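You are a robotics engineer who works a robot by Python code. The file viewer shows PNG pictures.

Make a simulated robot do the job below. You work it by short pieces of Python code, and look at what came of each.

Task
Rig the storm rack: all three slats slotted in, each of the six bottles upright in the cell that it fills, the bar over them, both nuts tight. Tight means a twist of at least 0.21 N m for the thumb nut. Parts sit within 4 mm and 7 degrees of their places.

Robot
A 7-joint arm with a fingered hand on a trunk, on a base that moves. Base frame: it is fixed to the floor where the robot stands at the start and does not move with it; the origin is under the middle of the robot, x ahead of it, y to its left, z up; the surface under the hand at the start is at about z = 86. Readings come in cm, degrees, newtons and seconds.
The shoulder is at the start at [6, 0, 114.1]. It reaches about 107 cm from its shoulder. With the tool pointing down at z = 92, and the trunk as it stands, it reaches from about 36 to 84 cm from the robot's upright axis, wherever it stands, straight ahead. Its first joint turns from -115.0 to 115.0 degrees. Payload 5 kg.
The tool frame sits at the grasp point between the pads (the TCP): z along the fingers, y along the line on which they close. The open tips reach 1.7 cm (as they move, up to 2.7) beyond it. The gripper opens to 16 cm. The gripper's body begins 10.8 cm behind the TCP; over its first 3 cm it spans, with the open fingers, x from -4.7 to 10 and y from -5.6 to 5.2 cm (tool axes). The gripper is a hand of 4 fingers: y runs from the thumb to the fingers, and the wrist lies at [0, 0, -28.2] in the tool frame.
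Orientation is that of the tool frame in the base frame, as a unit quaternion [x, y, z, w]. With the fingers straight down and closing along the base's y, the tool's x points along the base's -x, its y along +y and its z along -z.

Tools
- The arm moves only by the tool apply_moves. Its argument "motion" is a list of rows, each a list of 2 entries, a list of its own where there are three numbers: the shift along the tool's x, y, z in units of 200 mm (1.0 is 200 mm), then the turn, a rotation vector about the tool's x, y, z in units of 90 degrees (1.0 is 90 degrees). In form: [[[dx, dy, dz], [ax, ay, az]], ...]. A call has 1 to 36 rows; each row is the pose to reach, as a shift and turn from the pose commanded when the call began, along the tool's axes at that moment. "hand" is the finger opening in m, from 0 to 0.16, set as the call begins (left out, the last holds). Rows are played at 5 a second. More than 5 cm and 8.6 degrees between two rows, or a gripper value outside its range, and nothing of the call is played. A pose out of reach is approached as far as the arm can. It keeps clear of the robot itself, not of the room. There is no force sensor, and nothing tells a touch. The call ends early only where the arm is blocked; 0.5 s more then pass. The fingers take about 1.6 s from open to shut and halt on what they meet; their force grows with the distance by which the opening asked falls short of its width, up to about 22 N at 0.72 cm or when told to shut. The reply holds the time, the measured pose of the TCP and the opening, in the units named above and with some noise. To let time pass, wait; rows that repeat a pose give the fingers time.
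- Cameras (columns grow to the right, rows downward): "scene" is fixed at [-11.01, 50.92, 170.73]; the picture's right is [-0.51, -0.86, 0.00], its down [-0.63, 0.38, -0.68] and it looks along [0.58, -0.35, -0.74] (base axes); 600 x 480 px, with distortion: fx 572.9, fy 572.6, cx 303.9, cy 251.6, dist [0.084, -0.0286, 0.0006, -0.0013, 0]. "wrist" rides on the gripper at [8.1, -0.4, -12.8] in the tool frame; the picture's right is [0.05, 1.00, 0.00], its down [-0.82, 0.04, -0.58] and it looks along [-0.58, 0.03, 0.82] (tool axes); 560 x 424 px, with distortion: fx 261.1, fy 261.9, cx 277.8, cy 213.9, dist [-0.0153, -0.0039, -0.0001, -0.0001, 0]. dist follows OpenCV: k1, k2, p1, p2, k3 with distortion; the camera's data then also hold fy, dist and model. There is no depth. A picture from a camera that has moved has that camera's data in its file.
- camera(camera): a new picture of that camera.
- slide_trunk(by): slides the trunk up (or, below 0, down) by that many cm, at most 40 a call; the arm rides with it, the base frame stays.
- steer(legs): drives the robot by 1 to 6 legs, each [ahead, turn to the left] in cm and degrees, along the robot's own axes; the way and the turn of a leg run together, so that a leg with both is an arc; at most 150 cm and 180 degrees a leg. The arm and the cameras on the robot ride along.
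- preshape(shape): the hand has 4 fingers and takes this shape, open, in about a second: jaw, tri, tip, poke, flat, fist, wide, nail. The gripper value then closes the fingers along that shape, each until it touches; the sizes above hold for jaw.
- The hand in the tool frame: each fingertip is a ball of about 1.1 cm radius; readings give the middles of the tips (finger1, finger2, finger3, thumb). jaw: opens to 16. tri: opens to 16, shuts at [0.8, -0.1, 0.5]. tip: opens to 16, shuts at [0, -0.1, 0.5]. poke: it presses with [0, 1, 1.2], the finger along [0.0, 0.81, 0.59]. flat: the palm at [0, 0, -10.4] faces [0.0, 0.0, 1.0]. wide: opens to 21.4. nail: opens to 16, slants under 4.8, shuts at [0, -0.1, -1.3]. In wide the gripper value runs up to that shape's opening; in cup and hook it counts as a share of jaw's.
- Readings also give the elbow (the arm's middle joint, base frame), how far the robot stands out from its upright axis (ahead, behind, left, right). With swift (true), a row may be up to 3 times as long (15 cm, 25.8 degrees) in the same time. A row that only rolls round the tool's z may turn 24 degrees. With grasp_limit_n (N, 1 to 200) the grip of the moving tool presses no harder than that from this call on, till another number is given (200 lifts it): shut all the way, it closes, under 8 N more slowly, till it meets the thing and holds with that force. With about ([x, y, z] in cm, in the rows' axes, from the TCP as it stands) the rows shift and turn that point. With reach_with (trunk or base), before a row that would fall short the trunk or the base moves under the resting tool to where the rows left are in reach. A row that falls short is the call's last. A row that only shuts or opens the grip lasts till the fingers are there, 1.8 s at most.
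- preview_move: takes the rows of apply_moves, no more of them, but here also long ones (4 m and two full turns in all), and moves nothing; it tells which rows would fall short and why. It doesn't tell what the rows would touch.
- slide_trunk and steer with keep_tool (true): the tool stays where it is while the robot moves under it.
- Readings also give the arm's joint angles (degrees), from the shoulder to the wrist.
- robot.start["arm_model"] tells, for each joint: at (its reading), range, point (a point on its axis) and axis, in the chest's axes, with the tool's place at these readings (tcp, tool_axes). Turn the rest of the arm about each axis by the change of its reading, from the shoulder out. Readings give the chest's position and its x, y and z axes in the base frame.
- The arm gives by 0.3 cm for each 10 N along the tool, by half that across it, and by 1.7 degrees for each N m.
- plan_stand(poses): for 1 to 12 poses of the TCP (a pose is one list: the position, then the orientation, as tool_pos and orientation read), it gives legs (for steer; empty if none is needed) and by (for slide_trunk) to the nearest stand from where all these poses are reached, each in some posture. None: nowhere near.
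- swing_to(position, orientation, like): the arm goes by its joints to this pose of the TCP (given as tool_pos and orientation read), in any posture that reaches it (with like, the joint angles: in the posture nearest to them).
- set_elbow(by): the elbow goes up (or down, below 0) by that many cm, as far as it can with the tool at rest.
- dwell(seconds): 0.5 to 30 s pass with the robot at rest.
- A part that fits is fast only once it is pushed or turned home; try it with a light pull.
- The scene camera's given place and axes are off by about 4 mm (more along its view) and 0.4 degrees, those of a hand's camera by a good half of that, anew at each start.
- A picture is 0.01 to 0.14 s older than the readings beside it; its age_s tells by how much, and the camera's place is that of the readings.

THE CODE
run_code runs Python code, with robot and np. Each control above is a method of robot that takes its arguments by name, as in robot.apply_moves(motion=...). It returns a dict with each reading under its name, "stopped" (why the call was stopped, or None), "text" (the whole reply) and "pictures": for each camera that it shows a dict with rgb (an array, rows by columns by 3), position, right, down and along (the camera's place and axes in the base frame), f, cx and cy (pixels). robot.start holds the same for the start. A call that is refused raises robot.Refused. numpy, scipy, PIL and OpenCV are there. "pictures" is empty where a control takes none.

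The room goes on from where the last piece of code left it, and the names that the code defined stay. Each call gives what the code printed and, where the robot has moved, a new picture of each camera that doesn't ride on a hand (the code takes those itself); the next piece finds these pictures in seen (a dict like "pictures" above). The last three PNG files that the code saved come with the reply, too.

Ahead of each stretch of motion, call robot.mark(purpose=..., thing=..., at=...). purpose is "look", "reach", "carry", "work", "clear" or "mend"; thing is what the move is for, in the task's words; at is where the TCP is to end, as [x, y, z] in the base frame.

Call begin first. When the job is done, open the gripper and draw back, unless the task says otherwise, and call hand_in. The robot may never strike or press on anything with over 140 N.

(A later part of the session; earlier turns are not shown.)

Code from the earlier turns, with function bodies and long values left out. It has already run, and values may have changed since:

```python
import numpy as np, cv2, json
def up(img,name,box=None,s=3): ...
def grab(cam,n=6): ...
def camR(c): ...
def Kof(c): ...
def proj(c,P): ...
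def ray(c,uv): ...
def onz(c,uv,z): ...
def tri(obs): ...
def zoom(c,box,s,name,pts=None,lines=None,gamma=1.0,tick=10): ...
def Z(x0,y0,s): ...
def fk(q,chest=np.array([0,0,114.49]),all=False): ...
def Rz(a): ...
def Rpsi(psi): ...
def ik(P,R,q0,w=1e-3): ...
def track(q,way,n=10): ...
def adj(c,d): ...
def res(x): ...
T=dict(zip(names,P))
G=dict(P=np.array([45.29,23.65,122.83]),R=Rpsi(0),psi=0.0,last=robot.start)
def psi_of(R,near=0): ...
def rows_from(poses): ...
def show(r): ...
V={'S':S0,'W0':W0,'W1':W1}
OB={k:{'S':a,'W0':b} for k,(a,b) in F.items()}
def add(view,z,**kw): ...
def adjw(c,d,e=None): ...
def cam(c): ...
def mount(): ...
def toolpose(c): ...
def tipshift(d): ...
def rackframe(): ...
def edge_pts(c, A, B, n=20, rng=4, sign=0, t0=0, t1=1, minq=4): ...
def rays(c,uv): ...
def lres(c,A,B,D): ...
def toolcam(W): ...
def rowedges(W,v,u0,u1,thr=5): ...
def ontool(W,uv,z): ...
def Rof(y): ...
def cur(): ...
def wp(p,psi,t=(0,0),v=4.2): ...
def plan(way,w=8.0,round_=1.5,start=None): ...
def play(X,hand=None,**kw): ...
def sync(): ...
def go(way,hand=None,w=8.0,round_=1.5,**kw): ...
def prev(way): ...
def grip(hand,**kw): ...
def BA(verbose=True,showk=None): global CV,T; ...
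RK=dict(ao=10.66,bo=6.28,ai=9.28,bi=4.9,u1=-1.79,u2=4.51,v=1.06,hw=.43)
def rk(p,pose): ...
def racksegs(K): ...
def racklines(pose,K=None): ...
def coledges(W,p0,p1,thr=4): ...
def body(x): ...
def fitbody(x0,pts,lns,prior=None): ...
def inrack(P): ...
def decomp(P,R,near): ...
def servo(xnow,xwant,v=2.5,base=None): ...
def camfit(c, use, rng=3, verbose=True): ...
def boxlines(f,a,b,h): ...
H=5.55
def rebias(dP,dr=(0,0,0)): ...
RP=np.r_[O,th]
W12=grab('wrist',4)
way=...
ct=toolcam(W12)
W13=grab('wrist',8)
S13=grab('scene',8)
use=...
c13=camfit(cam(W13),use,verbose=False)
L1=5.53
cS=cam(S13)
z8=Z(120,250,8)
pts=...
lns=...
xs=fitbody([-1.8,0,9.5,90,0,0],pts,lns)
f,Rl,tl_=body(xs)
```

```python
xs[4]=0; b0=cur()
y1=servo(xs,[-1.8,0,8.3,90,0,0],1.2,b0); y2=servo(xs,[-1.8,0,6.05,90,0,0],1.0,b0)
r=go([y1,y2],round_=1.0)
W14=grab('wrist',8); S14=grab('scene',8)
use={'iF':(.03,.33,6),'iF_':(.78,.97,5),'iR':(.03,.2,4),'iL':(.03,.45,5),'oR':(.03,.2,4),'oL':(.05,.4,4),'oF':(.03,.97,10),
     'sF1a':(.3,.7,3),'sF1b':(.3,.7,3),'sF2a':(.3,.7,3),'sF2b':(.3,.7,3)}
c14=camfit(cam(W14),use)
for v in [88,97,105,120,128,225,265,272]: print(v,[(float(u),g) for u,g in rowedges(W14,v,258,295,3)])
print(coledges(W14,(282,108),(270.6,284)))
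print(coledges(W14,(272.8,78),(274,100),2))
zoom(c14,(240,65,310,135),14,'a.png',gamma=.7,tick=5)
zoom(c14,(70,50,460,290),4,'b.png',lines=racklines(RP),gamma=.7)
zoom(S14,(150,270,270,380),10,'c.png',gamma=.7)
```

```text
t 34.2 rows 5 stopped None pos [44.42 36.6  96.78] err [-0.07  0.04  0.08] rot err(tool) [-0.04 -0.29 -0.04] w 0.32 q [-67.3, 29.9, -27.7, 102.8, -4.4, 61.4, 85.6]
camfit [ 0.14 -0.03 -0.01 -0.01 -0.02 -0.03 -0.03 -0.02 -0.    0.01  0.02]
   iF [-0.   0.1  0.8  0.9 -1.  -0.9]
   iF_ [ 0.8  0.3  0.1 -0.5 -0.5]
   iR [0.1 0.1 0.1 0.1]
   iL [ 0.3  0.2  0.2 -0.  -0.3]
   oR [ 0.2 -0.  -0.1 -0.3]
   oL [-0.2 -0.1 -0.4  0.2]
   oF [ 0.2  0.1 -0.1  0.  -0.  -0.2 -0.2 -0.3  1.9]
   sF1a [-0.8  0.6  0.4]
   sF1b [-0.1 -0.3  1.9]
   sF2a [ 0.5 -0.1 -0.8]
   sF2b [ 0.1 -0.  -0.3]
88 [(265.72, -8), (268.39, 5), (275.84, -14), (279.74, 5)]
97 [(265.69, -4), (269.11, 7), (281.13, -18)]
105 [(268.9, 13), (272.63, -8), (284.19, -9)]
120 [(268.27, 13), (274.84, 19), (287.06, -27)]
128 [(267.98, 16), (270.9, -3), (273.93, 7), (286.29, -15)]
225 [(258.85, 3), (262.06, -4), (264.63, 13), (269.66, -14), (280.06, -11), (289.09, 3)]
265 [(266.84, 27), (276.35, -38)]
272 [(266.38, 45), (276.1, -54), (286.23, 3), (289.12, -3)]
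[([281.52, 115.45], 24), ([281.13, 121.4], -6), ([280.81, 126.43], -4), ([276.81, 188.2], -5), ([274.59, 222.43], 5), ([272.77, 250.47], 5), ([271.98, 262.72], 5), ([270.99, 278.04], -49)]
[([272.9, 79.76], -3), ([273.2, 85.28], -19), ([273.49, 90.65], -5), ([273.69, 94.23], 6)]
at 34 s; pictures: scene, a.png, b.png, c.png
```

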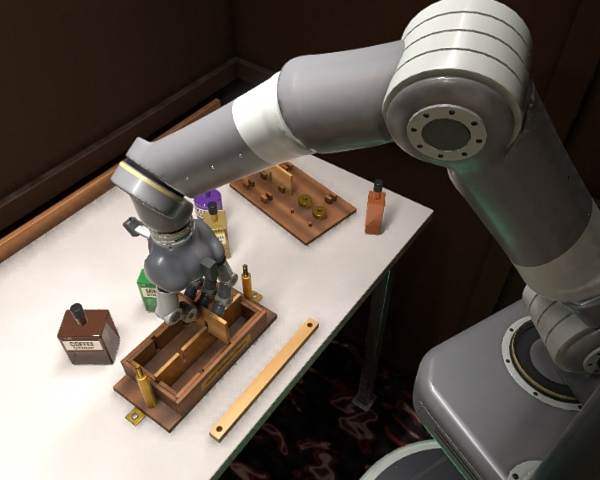

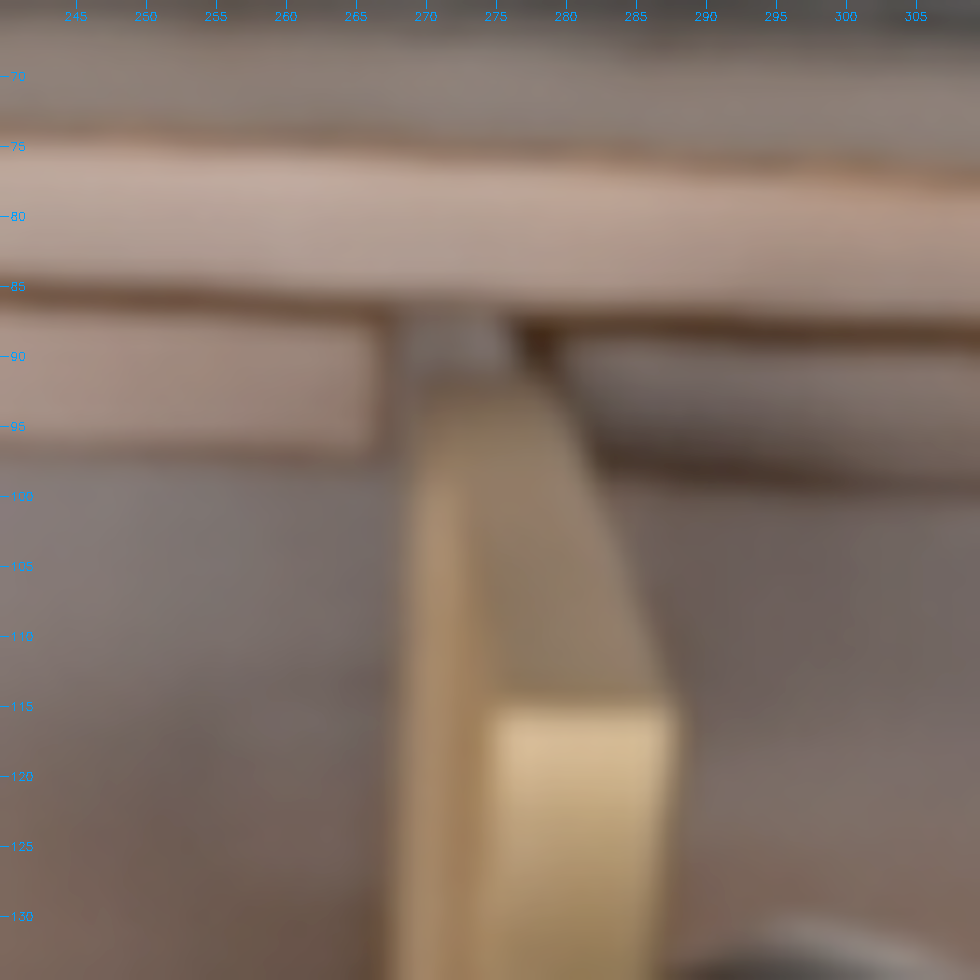

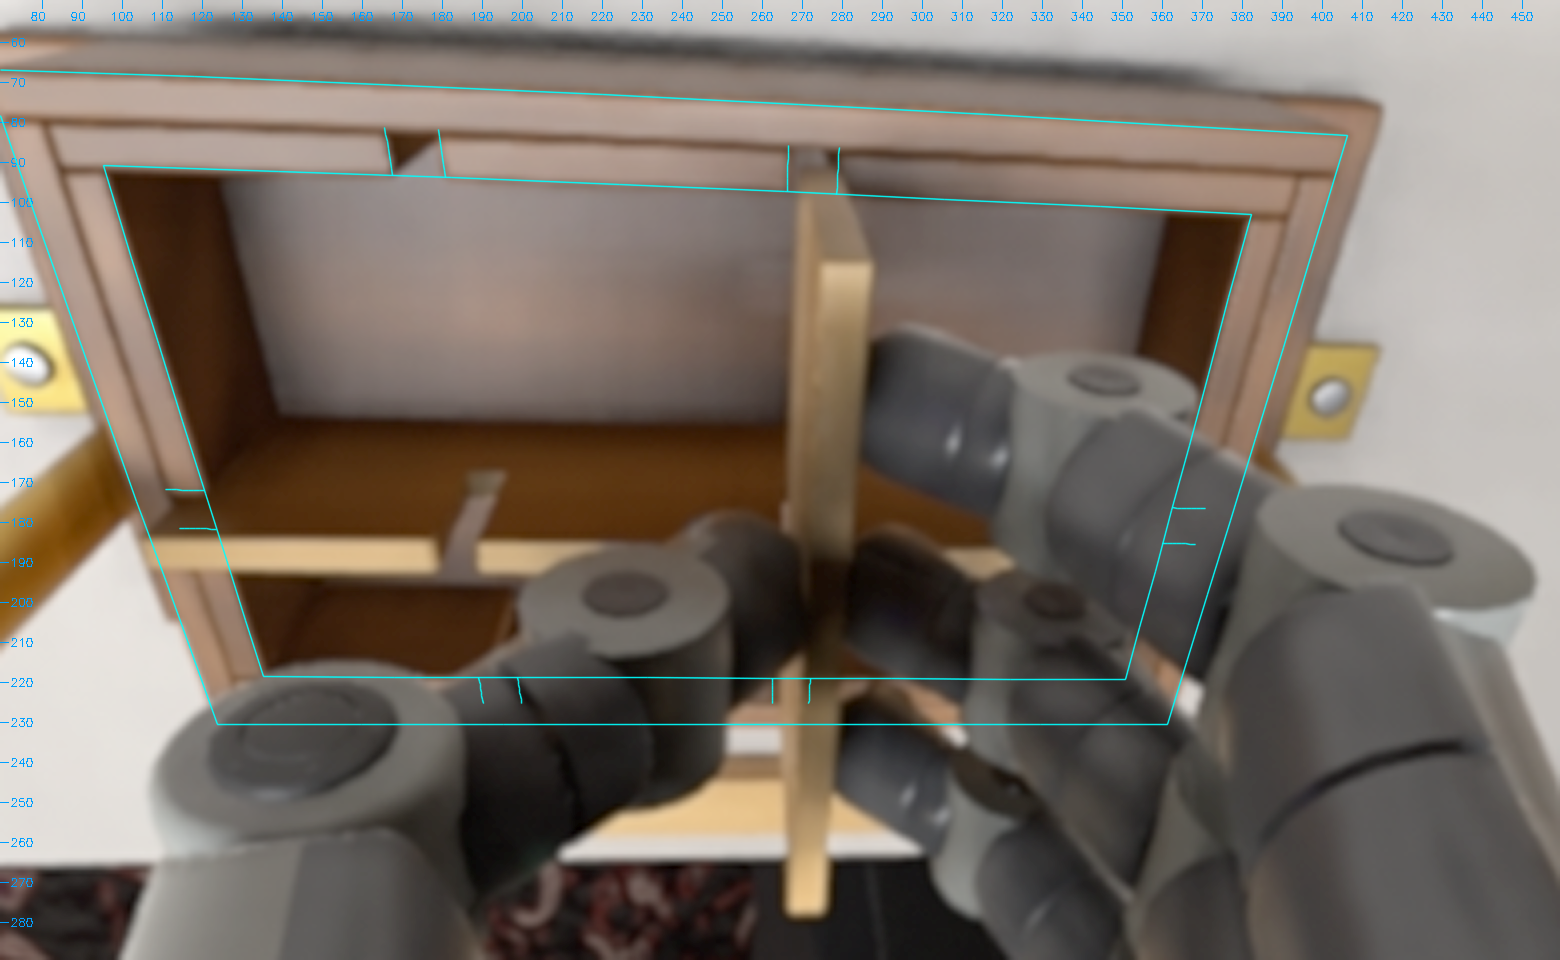

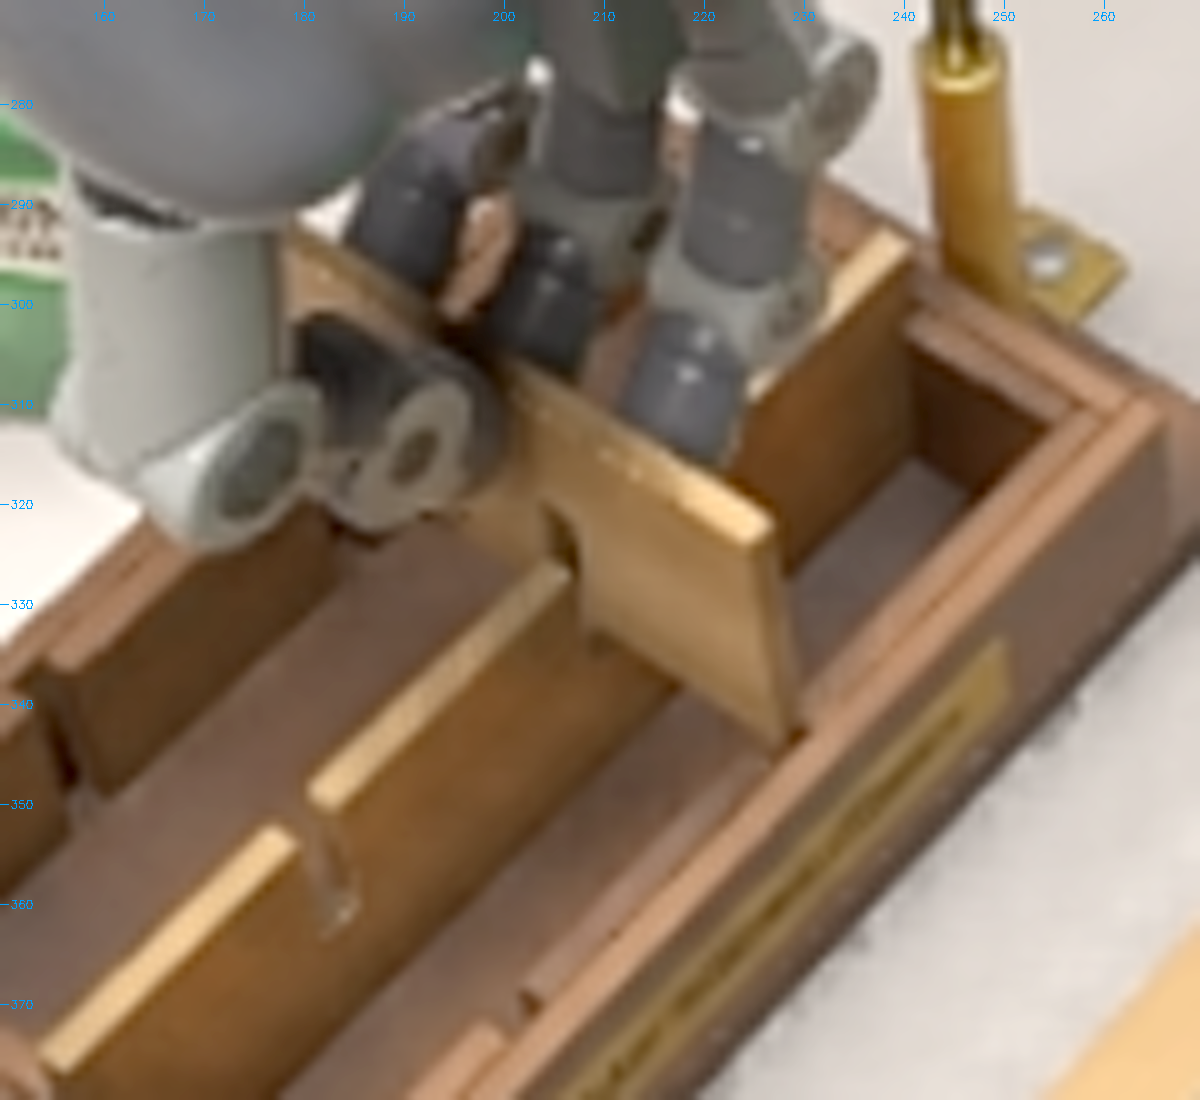

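```python
cS=cam(S14); z10=Z(150,270,10)
pts=[(c14,(-L1,0,0),(281.3,115.4),.4),(c14,(L1,0,0),(271.1,278.0),.4),(c14,(-L1,0,-H),(274.2,91.8),.6),
     (cS,(L1,0,0),z10(765,531),.5),(cS,(L1,-.3,-H),z10(783,753),.5)]
lns=[(c14,(-L1,-.3,0),(L1,-.3,0),[(274.84,120),(266.38,272),(266.84,265)],.4),
     (c14,(-L1,.3,0),(L1,.3,0),[(287.06,120),(286.3,128),(276.1,272),(276.35,265)],.4),
     (c14,(-L1,-.3,-H),(L1,-.3,-H),[(269.1,97),(268.9,105),(268.27,120),(267.98,128),(264.63,225)],.5)]
xs=fitbody([-1.8,0,6,90,0,0],pts,lns)
f,Rl,tl_=body(xs); print('bottom ends',inrack(f([(-L1,0,-H),(L1,0,-H)])))
print('slotF1',inrack(onz(c14,(272.8,91),RP[2])),'seam',inrack(onz(c14,(272.5,86.2),RP[2])))
```

```text
fit [-1.84  0.08  6.   89.88 -0.5  -0.07] sd [0.01 0.03 0.06 0.12 0.39 0.2 ] res [-0.3  0.1 -0.5 -0.6 -0.3  0.7 -0.6 -0.6  0.3 -2.4 -0.8  1.4  1.1  0.5  0.8 -1.3 -0.6  0.1 -0.1  0.1  0.1 -0.3]
bottom ends [[-1.85 -5.4   0.4 ]
 [-1.82  5.66  0.5 ]]
slotF1 [-1.79 -5.39  0.  ] seam [-1.76 -5.68  0.  ]
at 34 s; pictures: none, as the robot has not moved
```

```python
xs[4]*=.6; b0=cur(); xs0=xs.copy()
y1=servo(xs0,[-1.8,-.01,5.85,90,0,0],.3,b0); y2=servo(xs0,[-1.8,0,4.7,90,0,0],.5,b0)
r=go([y1,y2],round_=.8)
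W15=grab('wrist',6); S15=grab('scene',6)
print(coledges(W15,(282,108),(270.6,284)))
for v in [105,120,272]: print(v,[(float(u),g) for u,g in rowedges(W15,v,258,295,3)])
zoom(W15,(240,65,310,135),10,'a.png',gamma=.7,tick=5)
zoom(S15,(150,270,270,380),10,'c.png',gamma=.7)
```

```text
t 35.3 rows 4 stopped None pos [44.58 36.78 95.54] err [0.02 0.15 0.14] rot err(tool) [ 0.27 -0.16  0.08] w 0.32 q [-67.0, 30.7, -27.2, 103.5, -3.0, 59.1, 86.0]
[([281.53, 115.31], 26), ([281.09, 122.12], -5), ([280.78, 126.78], -4), ([276.78, 188.59], -4), ([274.57, 222.74], 5), ([274.42, 225.09], 5), ([272.73, 251.04], 4), ([271.96, 263.07], 4), ([270.99, 278.03], -42)]
105 [(269.38, 9), (272.28, -3), (284.05, -16)]
120 [(268.78, 14), (274.35, 19), (286.94, -35)]
272 [(267.41, 16), (275.81, -26)]
at 35 s; pictures: scene, a.png, c.png
```

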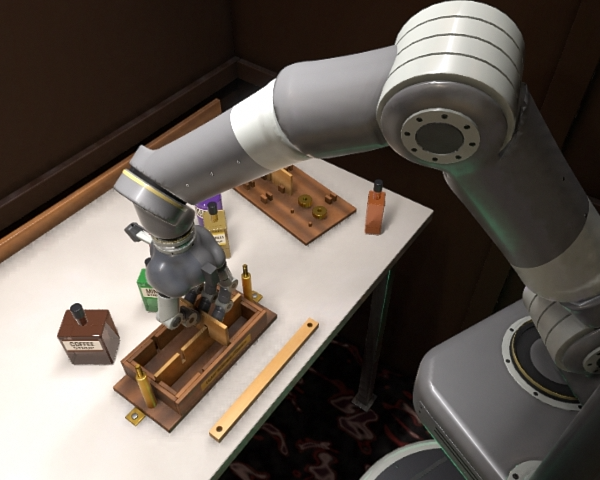

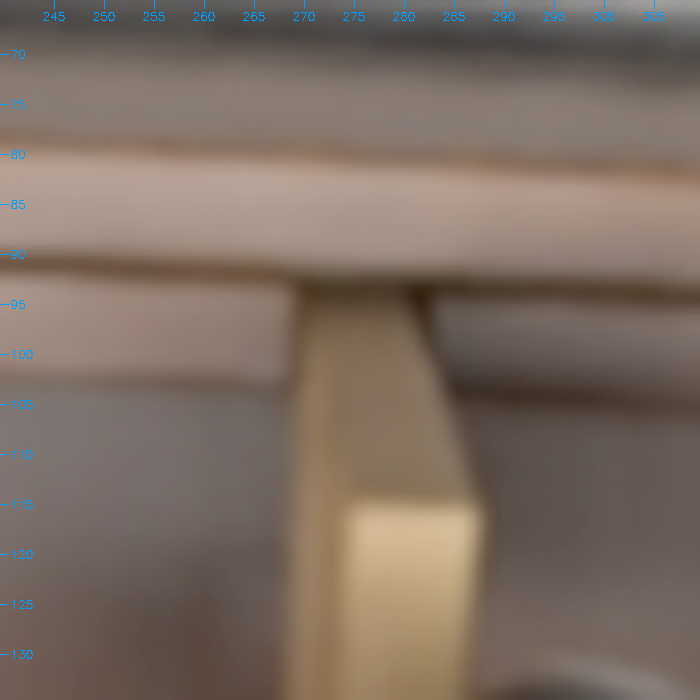

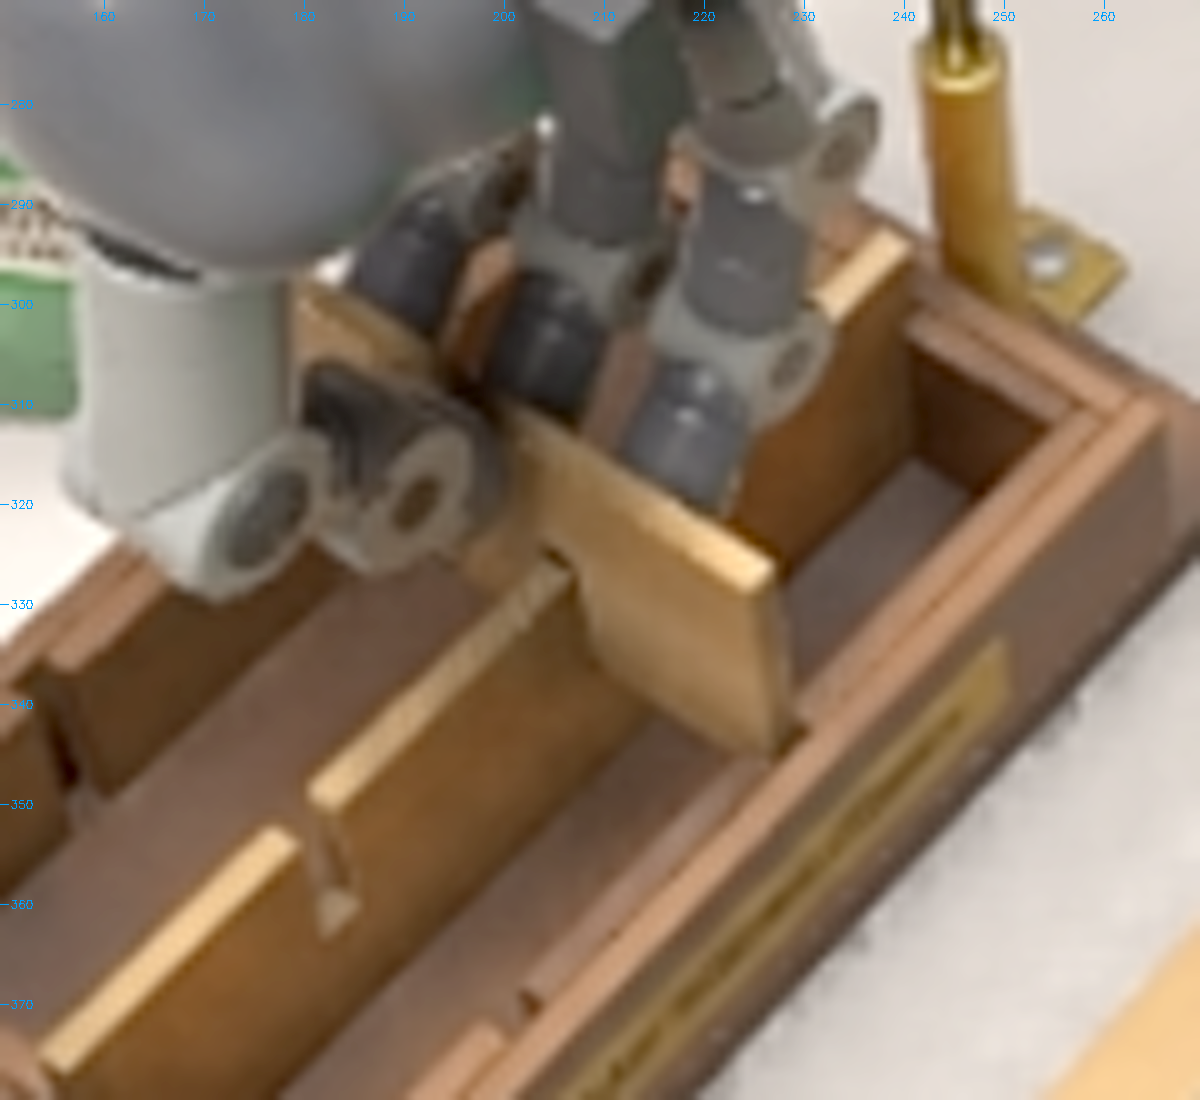

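```python
b0=cur(); xn=np.array([-1.73,0,4.75,90,0,0])
y1=servo(xn,[-1.79,0,3.8,90,0,0],.6,b0); y2=servo(xn,[-1.79,0,2.05,90,0,0],.8,b0)
r=go([y1,y2],round_=1.0)
W16=grab('wrist',6); S16=grab('scene',6)
print(coledges(W16,(282,108),(270.6,284)))
zoom(W16,(200,65,350,300),4,'a.png',gamma=.7)
zoom(S16,(150,270,270,380),10,'c.png',gamma=.7)
```

```text
t 36.7 rows 5 stopped None pos [44.57 36.69 92.88] err [-0.01  0.11  0.17] rot err(tool) [ 0.22 -0.11  0.15] w 0.32 q [-66.1, 33.1, -26.2, 104.3, -0.6, 55.4, 86.2]
[([281.91, 109.36], 7), ([281.53, 115.22], 28), ([281.06, 122.45], -5), ([280.75, 127.24], -5), ([277.05, 184.45], -4), ([276.95, 186.01], -4), ([276.78, 188.58], -4), ([274.46, 224.39], 5), ([272.77, 250.57], 4), ([271.96, 263.01], 4), ([271.7, 266.99], 4)]
at 37 s; pictures: scene, a.png, c.png
```

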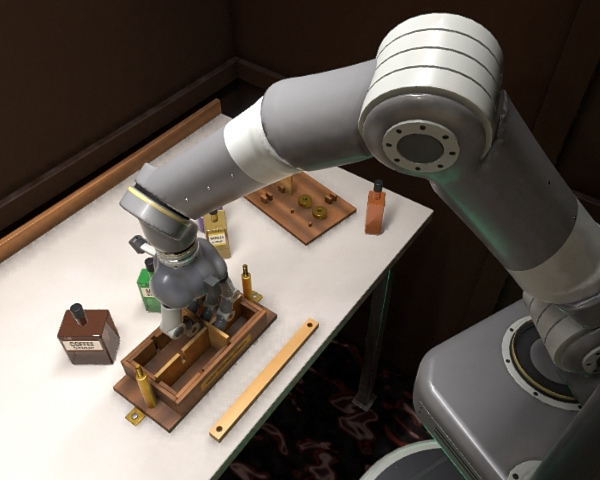

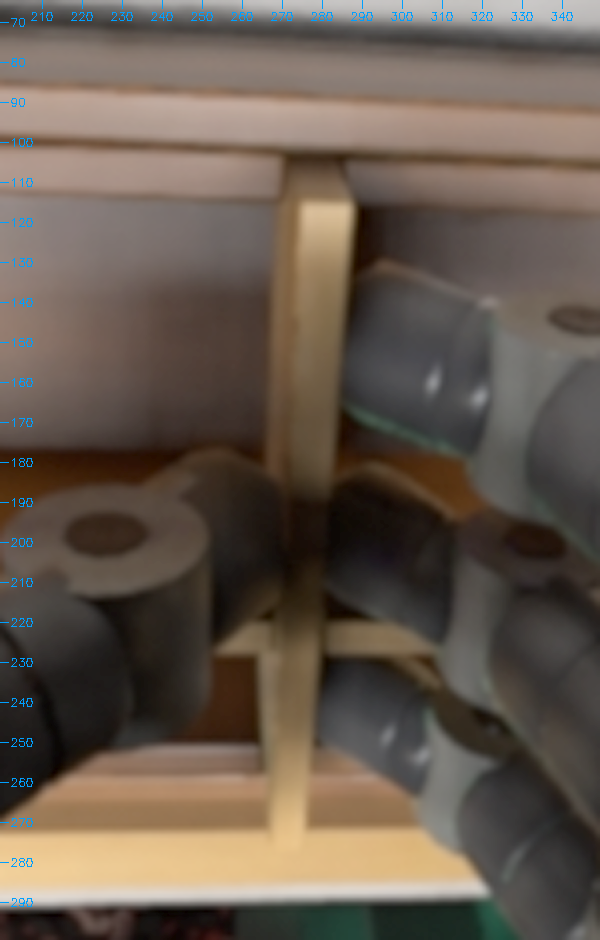

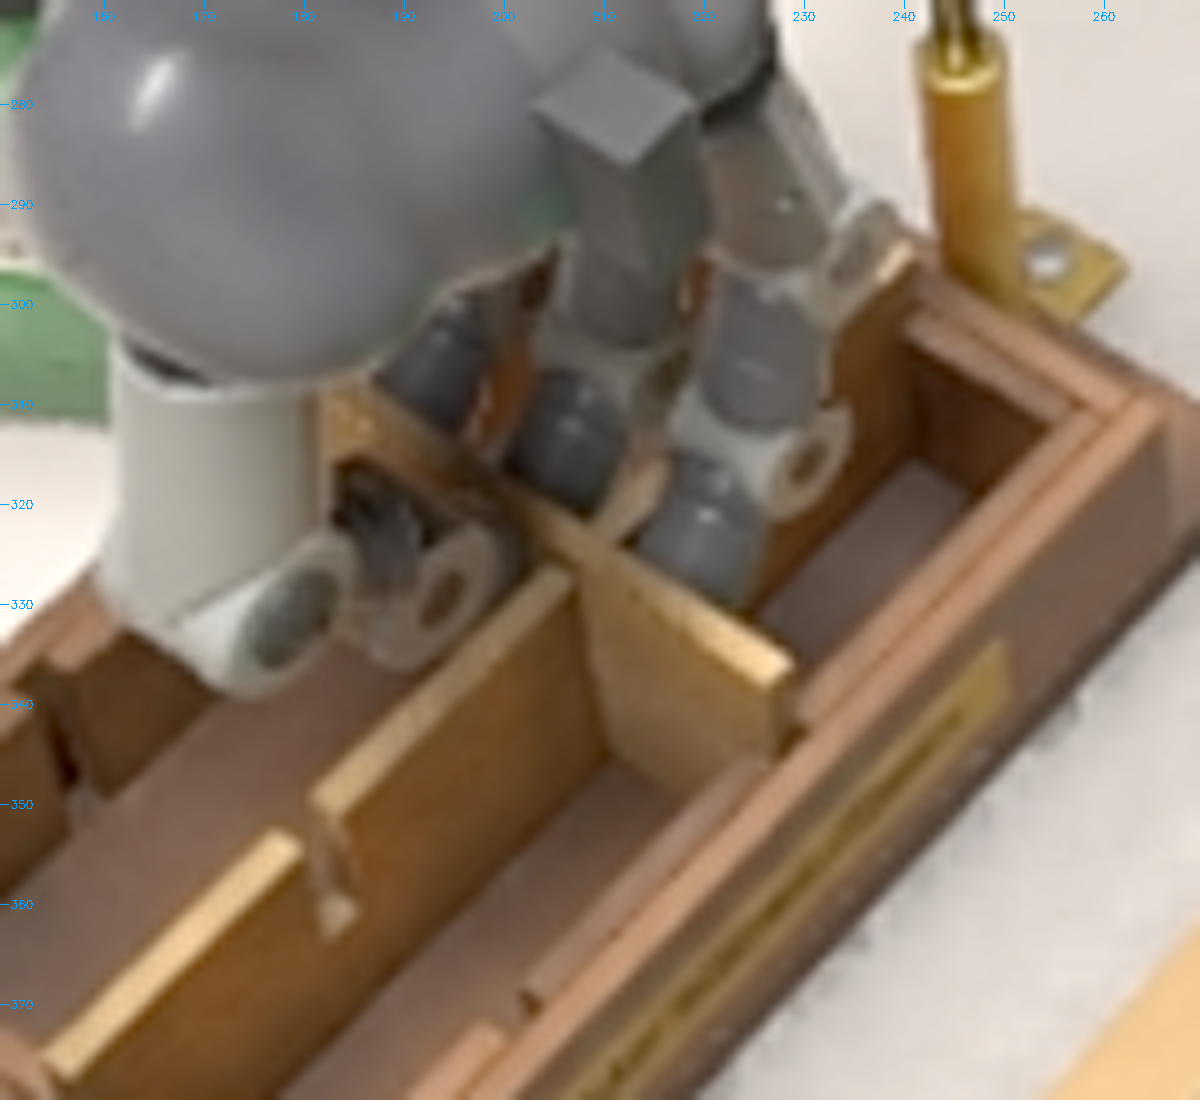

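```python
rebias(np.array([0,.1,.13]),(.1,-.12,0))
robot.mark(purpose='clear',thing='first short slat',at=[44.6,36.7,103])
r=grip(1.5)
W17=grab('wrist',4); S17=grab('scene',6)
print(coledges(W17,(281,108),(270.6,284)))
zoom(W17,(200,65,350,300),4,'a.png',gamma=.7)
zoom(cam(S17),(150,270,270,380),10,'c.png',gamma=.7,lines=boxlines(body([-1.79,0,1.5,90,0,0])[0],L1,.3,H))
```

```text
t 37.9 rows 1 stopped None pos [44.56 36.7  92.89] err [-0.01  0.02  0.06] rot err(tool) [0.15 0.03 0.16] w 1.43 q [-66.1, 33.1, -26.2, 104.3, -0.6, 55.4, 86.3]
[([280.76, 112.06], 30), ([280.22, 121.2], -6), ([276.61, 182.3], -4), ([274.37, 220.21], 5), ([271.88, 262.25], 4), ([271.27, 272.68], -4)]
at 38 s; pictures: scene, a.png, c.png
```

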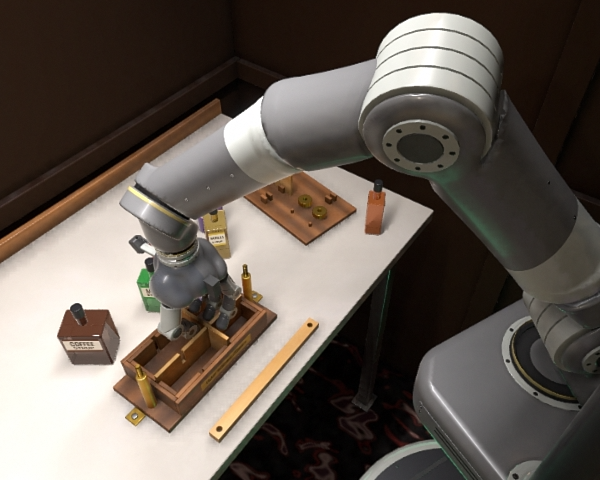

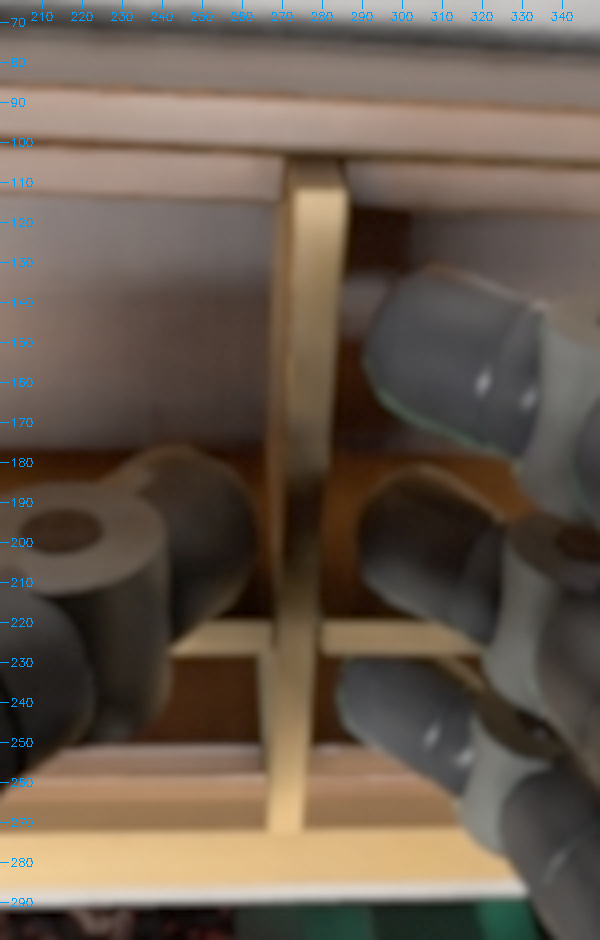

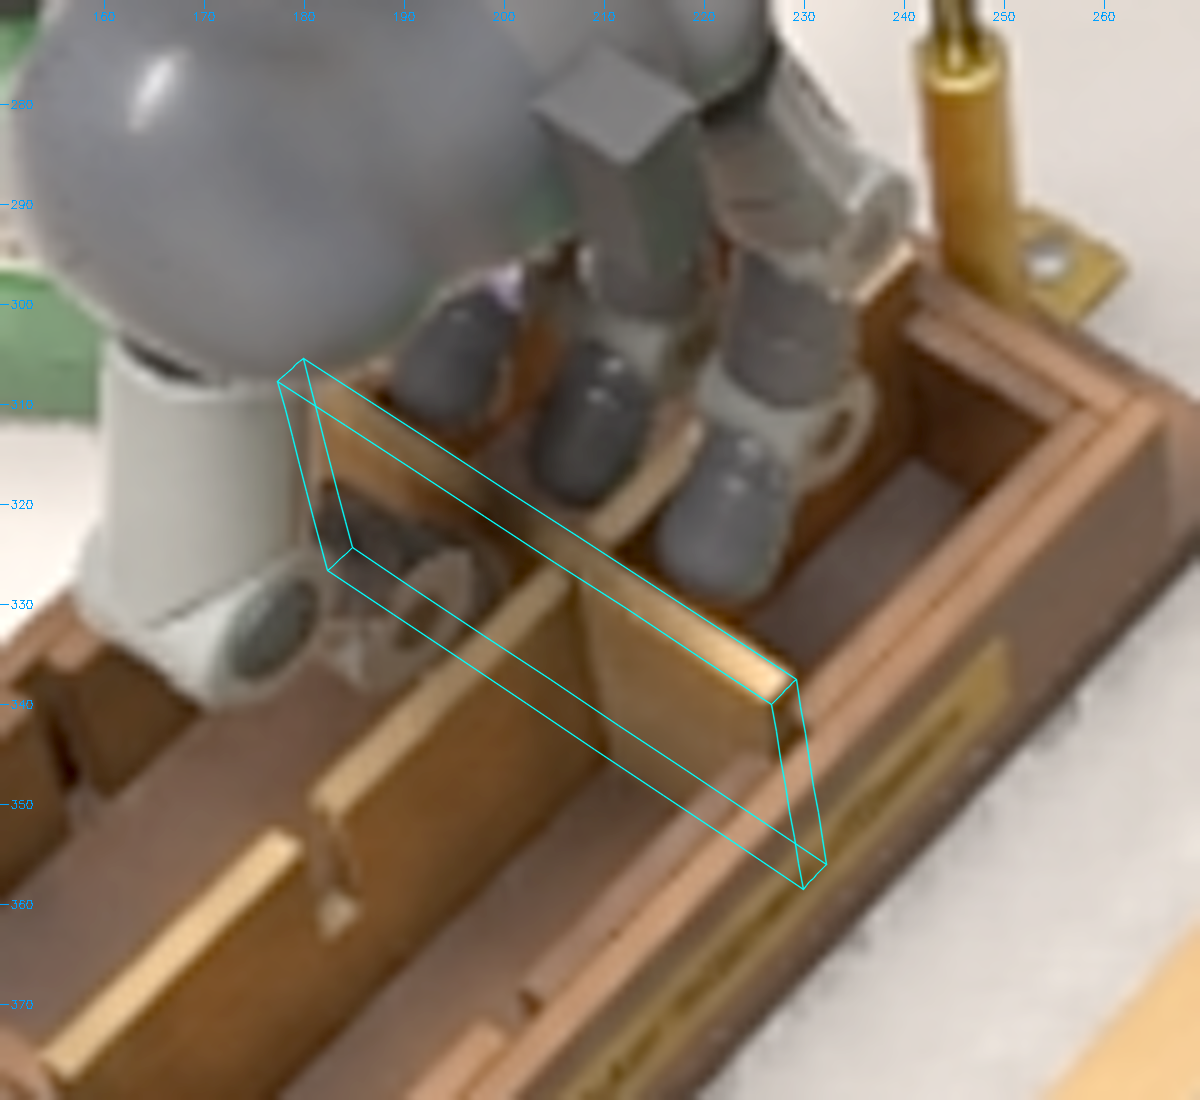

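```python
a,b=T['s2a'],T['s2b']; h2=np.degrees(np.arctan2(*(b-a)[1::-1]))-180; c2=(a+b)/2
g=c2+Rpsi(h2)@np.array([-.44,0,0]); print(g,h2)
robot.mark(purpose='reach',thing='second short slat',at=[round(g[0],1),round(g[1],1),92.4])
x,y=G['P'][:2]
way=[wp((x,y,95.5),G['psi'],G['t'],2),wp((x,y,104.5),G['psi'],G['t']),wp((g[0],g[1],104.5),h2),wp((g[0],g[1],96),h2,v=2.5)]
r=go(way,round_=2.0)
W18=grab('wrist',6); S18=grab('scene',8)
zoom(cam(W18),(150,0,420,330),4,'c.png',pts=[T[k] for k in ['s2a','s2b','nut1','nut2','peg1','peg2','trayC','trayD','trayA','trayB']],gamma=.7)
zoom(cam(W18),(0,0,560,424),2.5,'a.png',gamma=.7,tick=20)
print(coledges(W18,(281,60),(271,260)))
```

```text
[73.92  6.02 92.64] -168.0493754262296
t 42.2 rows 19 stopped None pos [73.82  5.75 95.92] err [-0.1  -0.26 -0.08] rot err(tool) [0.01 0.06 0.13] w 1.55 q [-21.5, 50.3, -29.7, 69.3, 2.4, 78.5, 47.1]
[([280.86, 62.72], -11), ([280.61, 67.76], 7), ([280.51, 69.85], 8), ([280.09, 78.23], 16), ([278.59, 108.1], -9), ([275.06, 178.84], 10), ([274.83, 183.5], 15), ([272.2, 235.94], -27), ([271.91, 241.85], 25), ([271.49, 250.22], -29), ([271.29, 254.27], 13)]
at 42 s; pictures: scene, c.png, a.png
```

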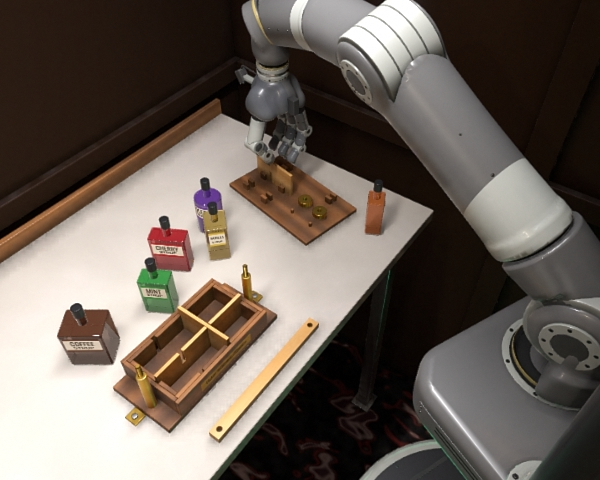

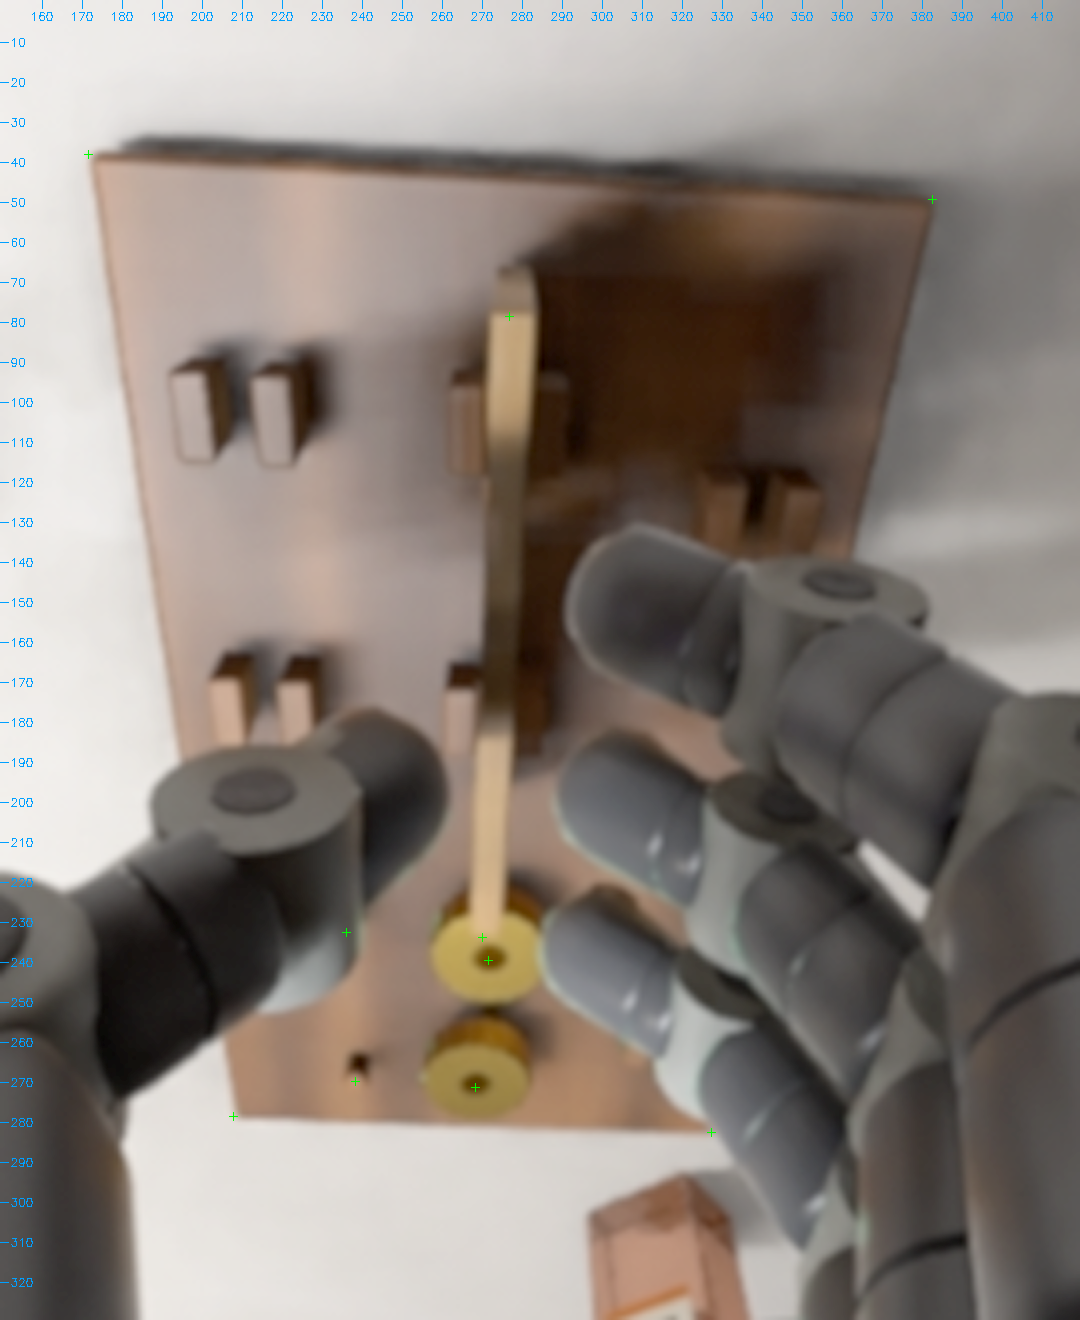

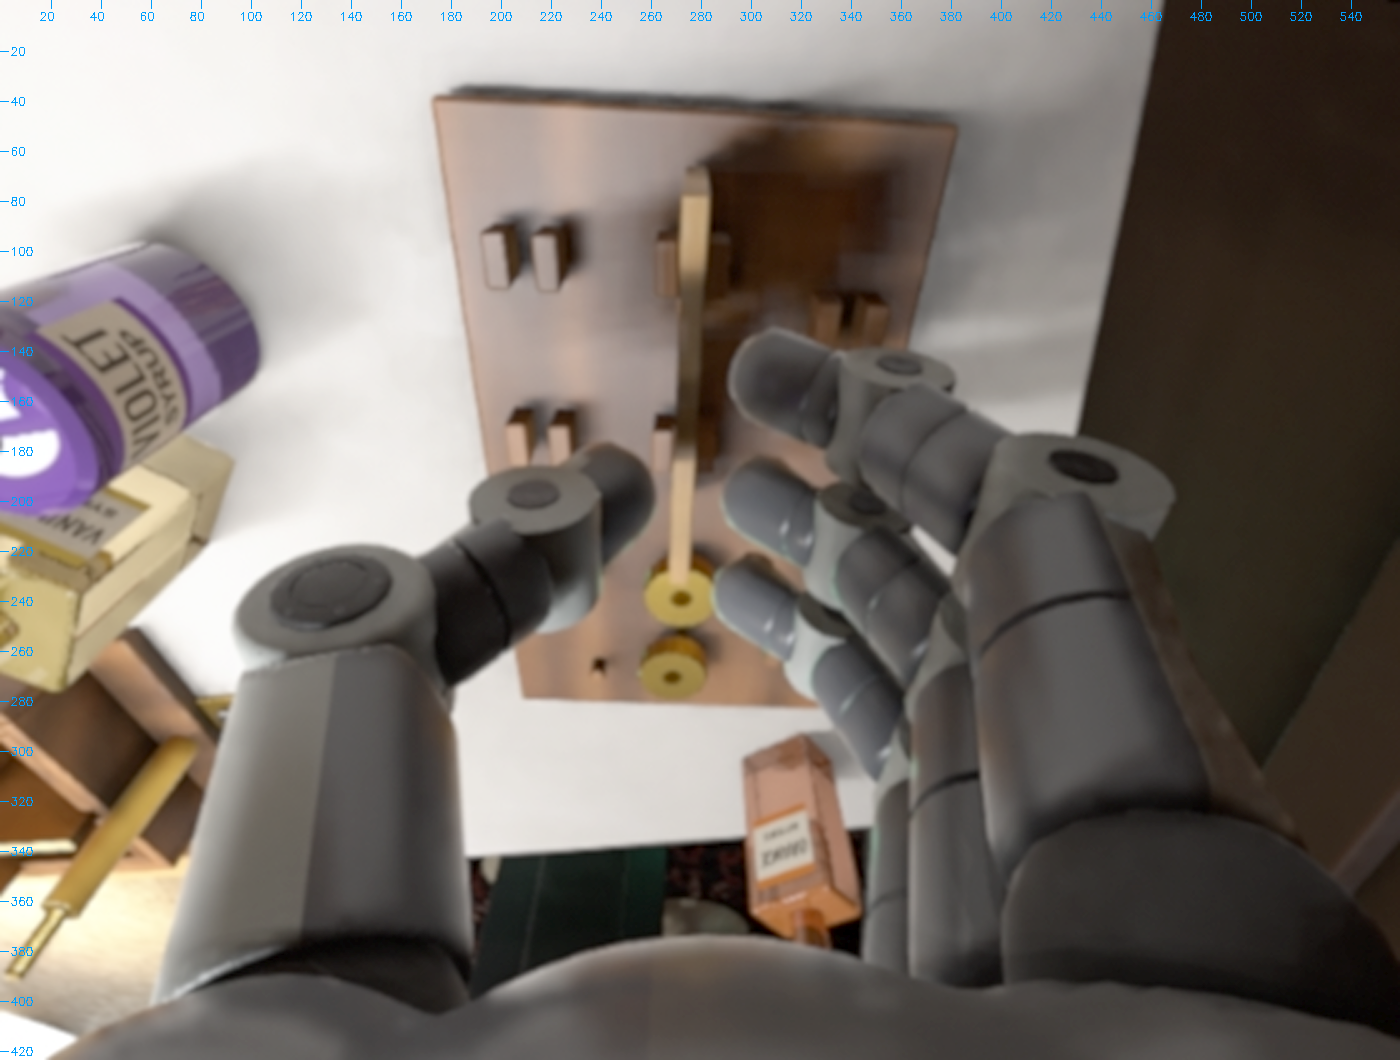

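```python
V['W18']=W18; V['W13']=W13
add('W18',Z(150,0,4),s2b=(512,313),s2a=(485,937),nut2=(489,958),nut1=(476,1084),trayC=(90,156),trayD=(934,202),trayA=(236,1117))
add('W18',Z(0,0,2.5),studR=(14,973))
add('W13',Z(100,0,4),screwR=(1154,553),baseFR=(1190,293),rimNL=(175,833))
OB['slotF1']['W13']=np.array([272.5,85.5]); OB['slotF2']['W13']=np.array([189.8,82.0])
BA(showk=['s2a','s2b','nut1','nut2','studR','studL','slotF1'])
Pt,Rt=toolpose(W18)
E={k:Rt.T@(onz(cam(W18),OB[k]['W18'],T[k][2])-Pt) for k in ['s2a','s2b']}; print(E)
print(G['last']['fingertips'],G['last']['tool_pos'],Pt)
O,th=rackframe(); print(O,th,RP)
```

```text
scene [-1.2   0.26  0.31 -0.01  0.16 -0.38] hand [ 0.12 -0.23 -0.04  0.03 -0.02 -0.06] sd [0.04 0.11 0.15 0.08 0.08 0.08] tipshift [0.22 0.1  0.1 ] cost 68.4
{'W0': [0.04, 0.01, 0.04, 0.0, -0.04, -0.0], 'W1': [-0.02, 0.09, 0.0, 0.03, 0.0, 0.06], 'W2': [0.01, 0.07, -0.07, 0.02, 0.0, -0.02], 'W6': [0.08, -0.06, 0.08, -0.03, -0.03, 0.01], 'W11': [-0.06, -0.11, -0.06, -0.04, 0.04, 0.01], 'W7': [-0.04, 0.02, 0.01, 0.01, 0.01, 0.01], 'W18': [0.01, 0.03, 0.03, 0.01, 0.02, -0.01], 'W13': [0.02, -0.04, -0.05, -0.01, -0.02, -0.03]}
studR [47.14 26.75 98.26] sd [0.07 0.05 0.19] {'S': [-0.2, -0.1], 'W0': [-0.2, -0.2], 'W18': [-0.1, 0.1]}
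studL [37.87 48.74 98.29] sd [0.07 0.07 0.2 ] {'S': [-0.0, 0.2], 'W0': [-0.2, 0.2]}
slotF1 [49.01 38.52 91.03] sd [0.05 0.05 0.2 ] {'S': [-0.4, 0.3], 'W0': [0.2, 0.3], 'W6': [-0.1, -0.2], 'W7': [0.1, 0.2], 'W13': [0.4, 0.2]}
nut1 [60.48  3.18 88.65] sd [0.04 0.04 0.2 ] {'S': [0.2, 0.1], 'W0': [0.5, -0.0], 'W1': [0.2, -0.0], 'W2': [-0.1, 0.1], 'W18': [0.1, 0.2]}
nut2 [65.04  3.94 88.65] sd [0.04 0.04 0.2 ] {'S': [0.3, 0.1], 'W0': [0.4, 0.1], 'W1': [0.2, 0.6], 'W2': [-0.2, 0.1], 'W11': [0.1, -0.2], 'W18': [0.2, 0.1]}
s2a [68.94  4.95 92.65] sd [0.04 0.04 0.19] {'S': [0.1, 0.2], 'W0': [0.0, -0.5], 'W1': [0.3, 0.3], 'W11': [-0.3, 0.0], 'W18': [-0.2, -0.2]}
s2b [79.8   7.25 92.63] sd [0.05 0.05 0.2 ] {'S': [-0.2, -0.2], 'W0': [0.0, 0.4], 'W1': [0.0, -0.3], 'W18': [0.0, 0.1]}
{'s2a': array([-4.94, -0.17,  3.27]), 's2b': array([ 6.16, -0.21,  3.3 ])}
[[2.96, 1.76, 0.66], [-0.03, 1.8, 0.56], [-3.0, 1.81, 0.58], [0.02, -2.05, 0.45]] [73.76, 5.68, 95.99] [73.82  5.75 95.92]
[43.47 38.14 91.04] 112.70649061165535 [ 43.49  38.14  91.06 112.65]
at 42 s; pictures: none, as the robot has not moved
```

```python
RP=np.r_[O,112.68]; th=RP[3]
rebias(np.array([-.12,-.28,-.05]))
g=G['P']+G['R']@np.array([.17,-.24,3.62])
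r=go([wp(g+[0,0,1.8],h2,v=1.3),wp(g,h2,v=1.3)])
r=grip(0); print(r['fingertips'])
W19=grab('wrist',4); print(coledges(W19,(282,70),(270.6,284)))
tg=rk((4.51,0,0),RP); ps=th-90
tp=tg+Rpsi(ps)@np.array([-.44,0,0])
robot.mark(purpose='carry',thing='second short slat',at=[round(tp[0],1),round(tp[1],1),92.9])
tl=(-3.9,0)
way=[wp((g[0],g[1],94.5),h2,v=1.3),wp((g[0],g[1],106.5),h2),wp((tp[0],tp[1],106.5),ps,tl),wp((tp[0],tp[1],99),ps,tl,2.3)]
prev(way+[wp((tp[0],tp[1],92.8),ps,tl)])
r=go(way,round_=2.0)
W20=grab('wrist',8); S20=grab('scene',8)
zoom(cam(W20),(100,0,460,330),4,'a.png',lines=racklines(RP),gamma=.7)
zoom(S20,(120,250,280,410),8,'b.png',gamma=.7)
```

```text
t 43.6 rows 5 stopped None pos [73.87  6.07 92.42] err [-0.04  0.07  0.09] rot err(tool) [-0.01  0.14  0.12] w 1.55 q [-21.3, 52.8, -28.8, 70.1, 4.7, 74.4, 48.2]
t 45.0 rows 1 stopped None pos [73.89  6.01 92.44] err [-0.03  0.    0.11] rot err(tool) [-0.11  0.14  0.11] w 0.29 q [-21.3, 52.8, -28.9, 70.1, 4.6, 74.3, 48.2]
[[3.02, 0.97, 0.59], [-0.02, 0.96, 0.57], [-2.94, 1.05, 0.63], [-0.02, -1.47, 0.3]]
[([281.87, 72.5], -10), ([281.61, 77.31], 6), ([281.43, 80.77], 6), ([280.62, 95.97], 13), ([278.19, 141.59], -8), ([275.04, 200.6], 9), ([271.36, 269.68], -19), ([270.92, 278.04], -25), ([270.76, 280.96], 13)]
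would fall short: row 34, 35 (row 34: joint 6, 7 at its end (1 is at the shoulder); short by 2.6 cm and 0.0 degrees; another posture of the arm reaches the last pose; with reach_with the robot looks for a place from which the rows are in reach)
fingertips at the last pose, as now bent (base frame): [[39.1, 42.3, 92.2], [41.9, 43.5, 92.2], [44.7, 44.6, 92.2], [42.8, 41.3, 92.3]]
t 52.3 rows 34 stopped None pos [42.18 42.94 98.95] err [ 0.04  0.47 -0.05] rot err(tool) [-0.08 -0.11  0.28] w 0.3 q [-38.6, 27.4, 11.9, 99.3, -18.8, 60.7, -78.1]
at 52 s; pictures: scene, a.png, b.png
```

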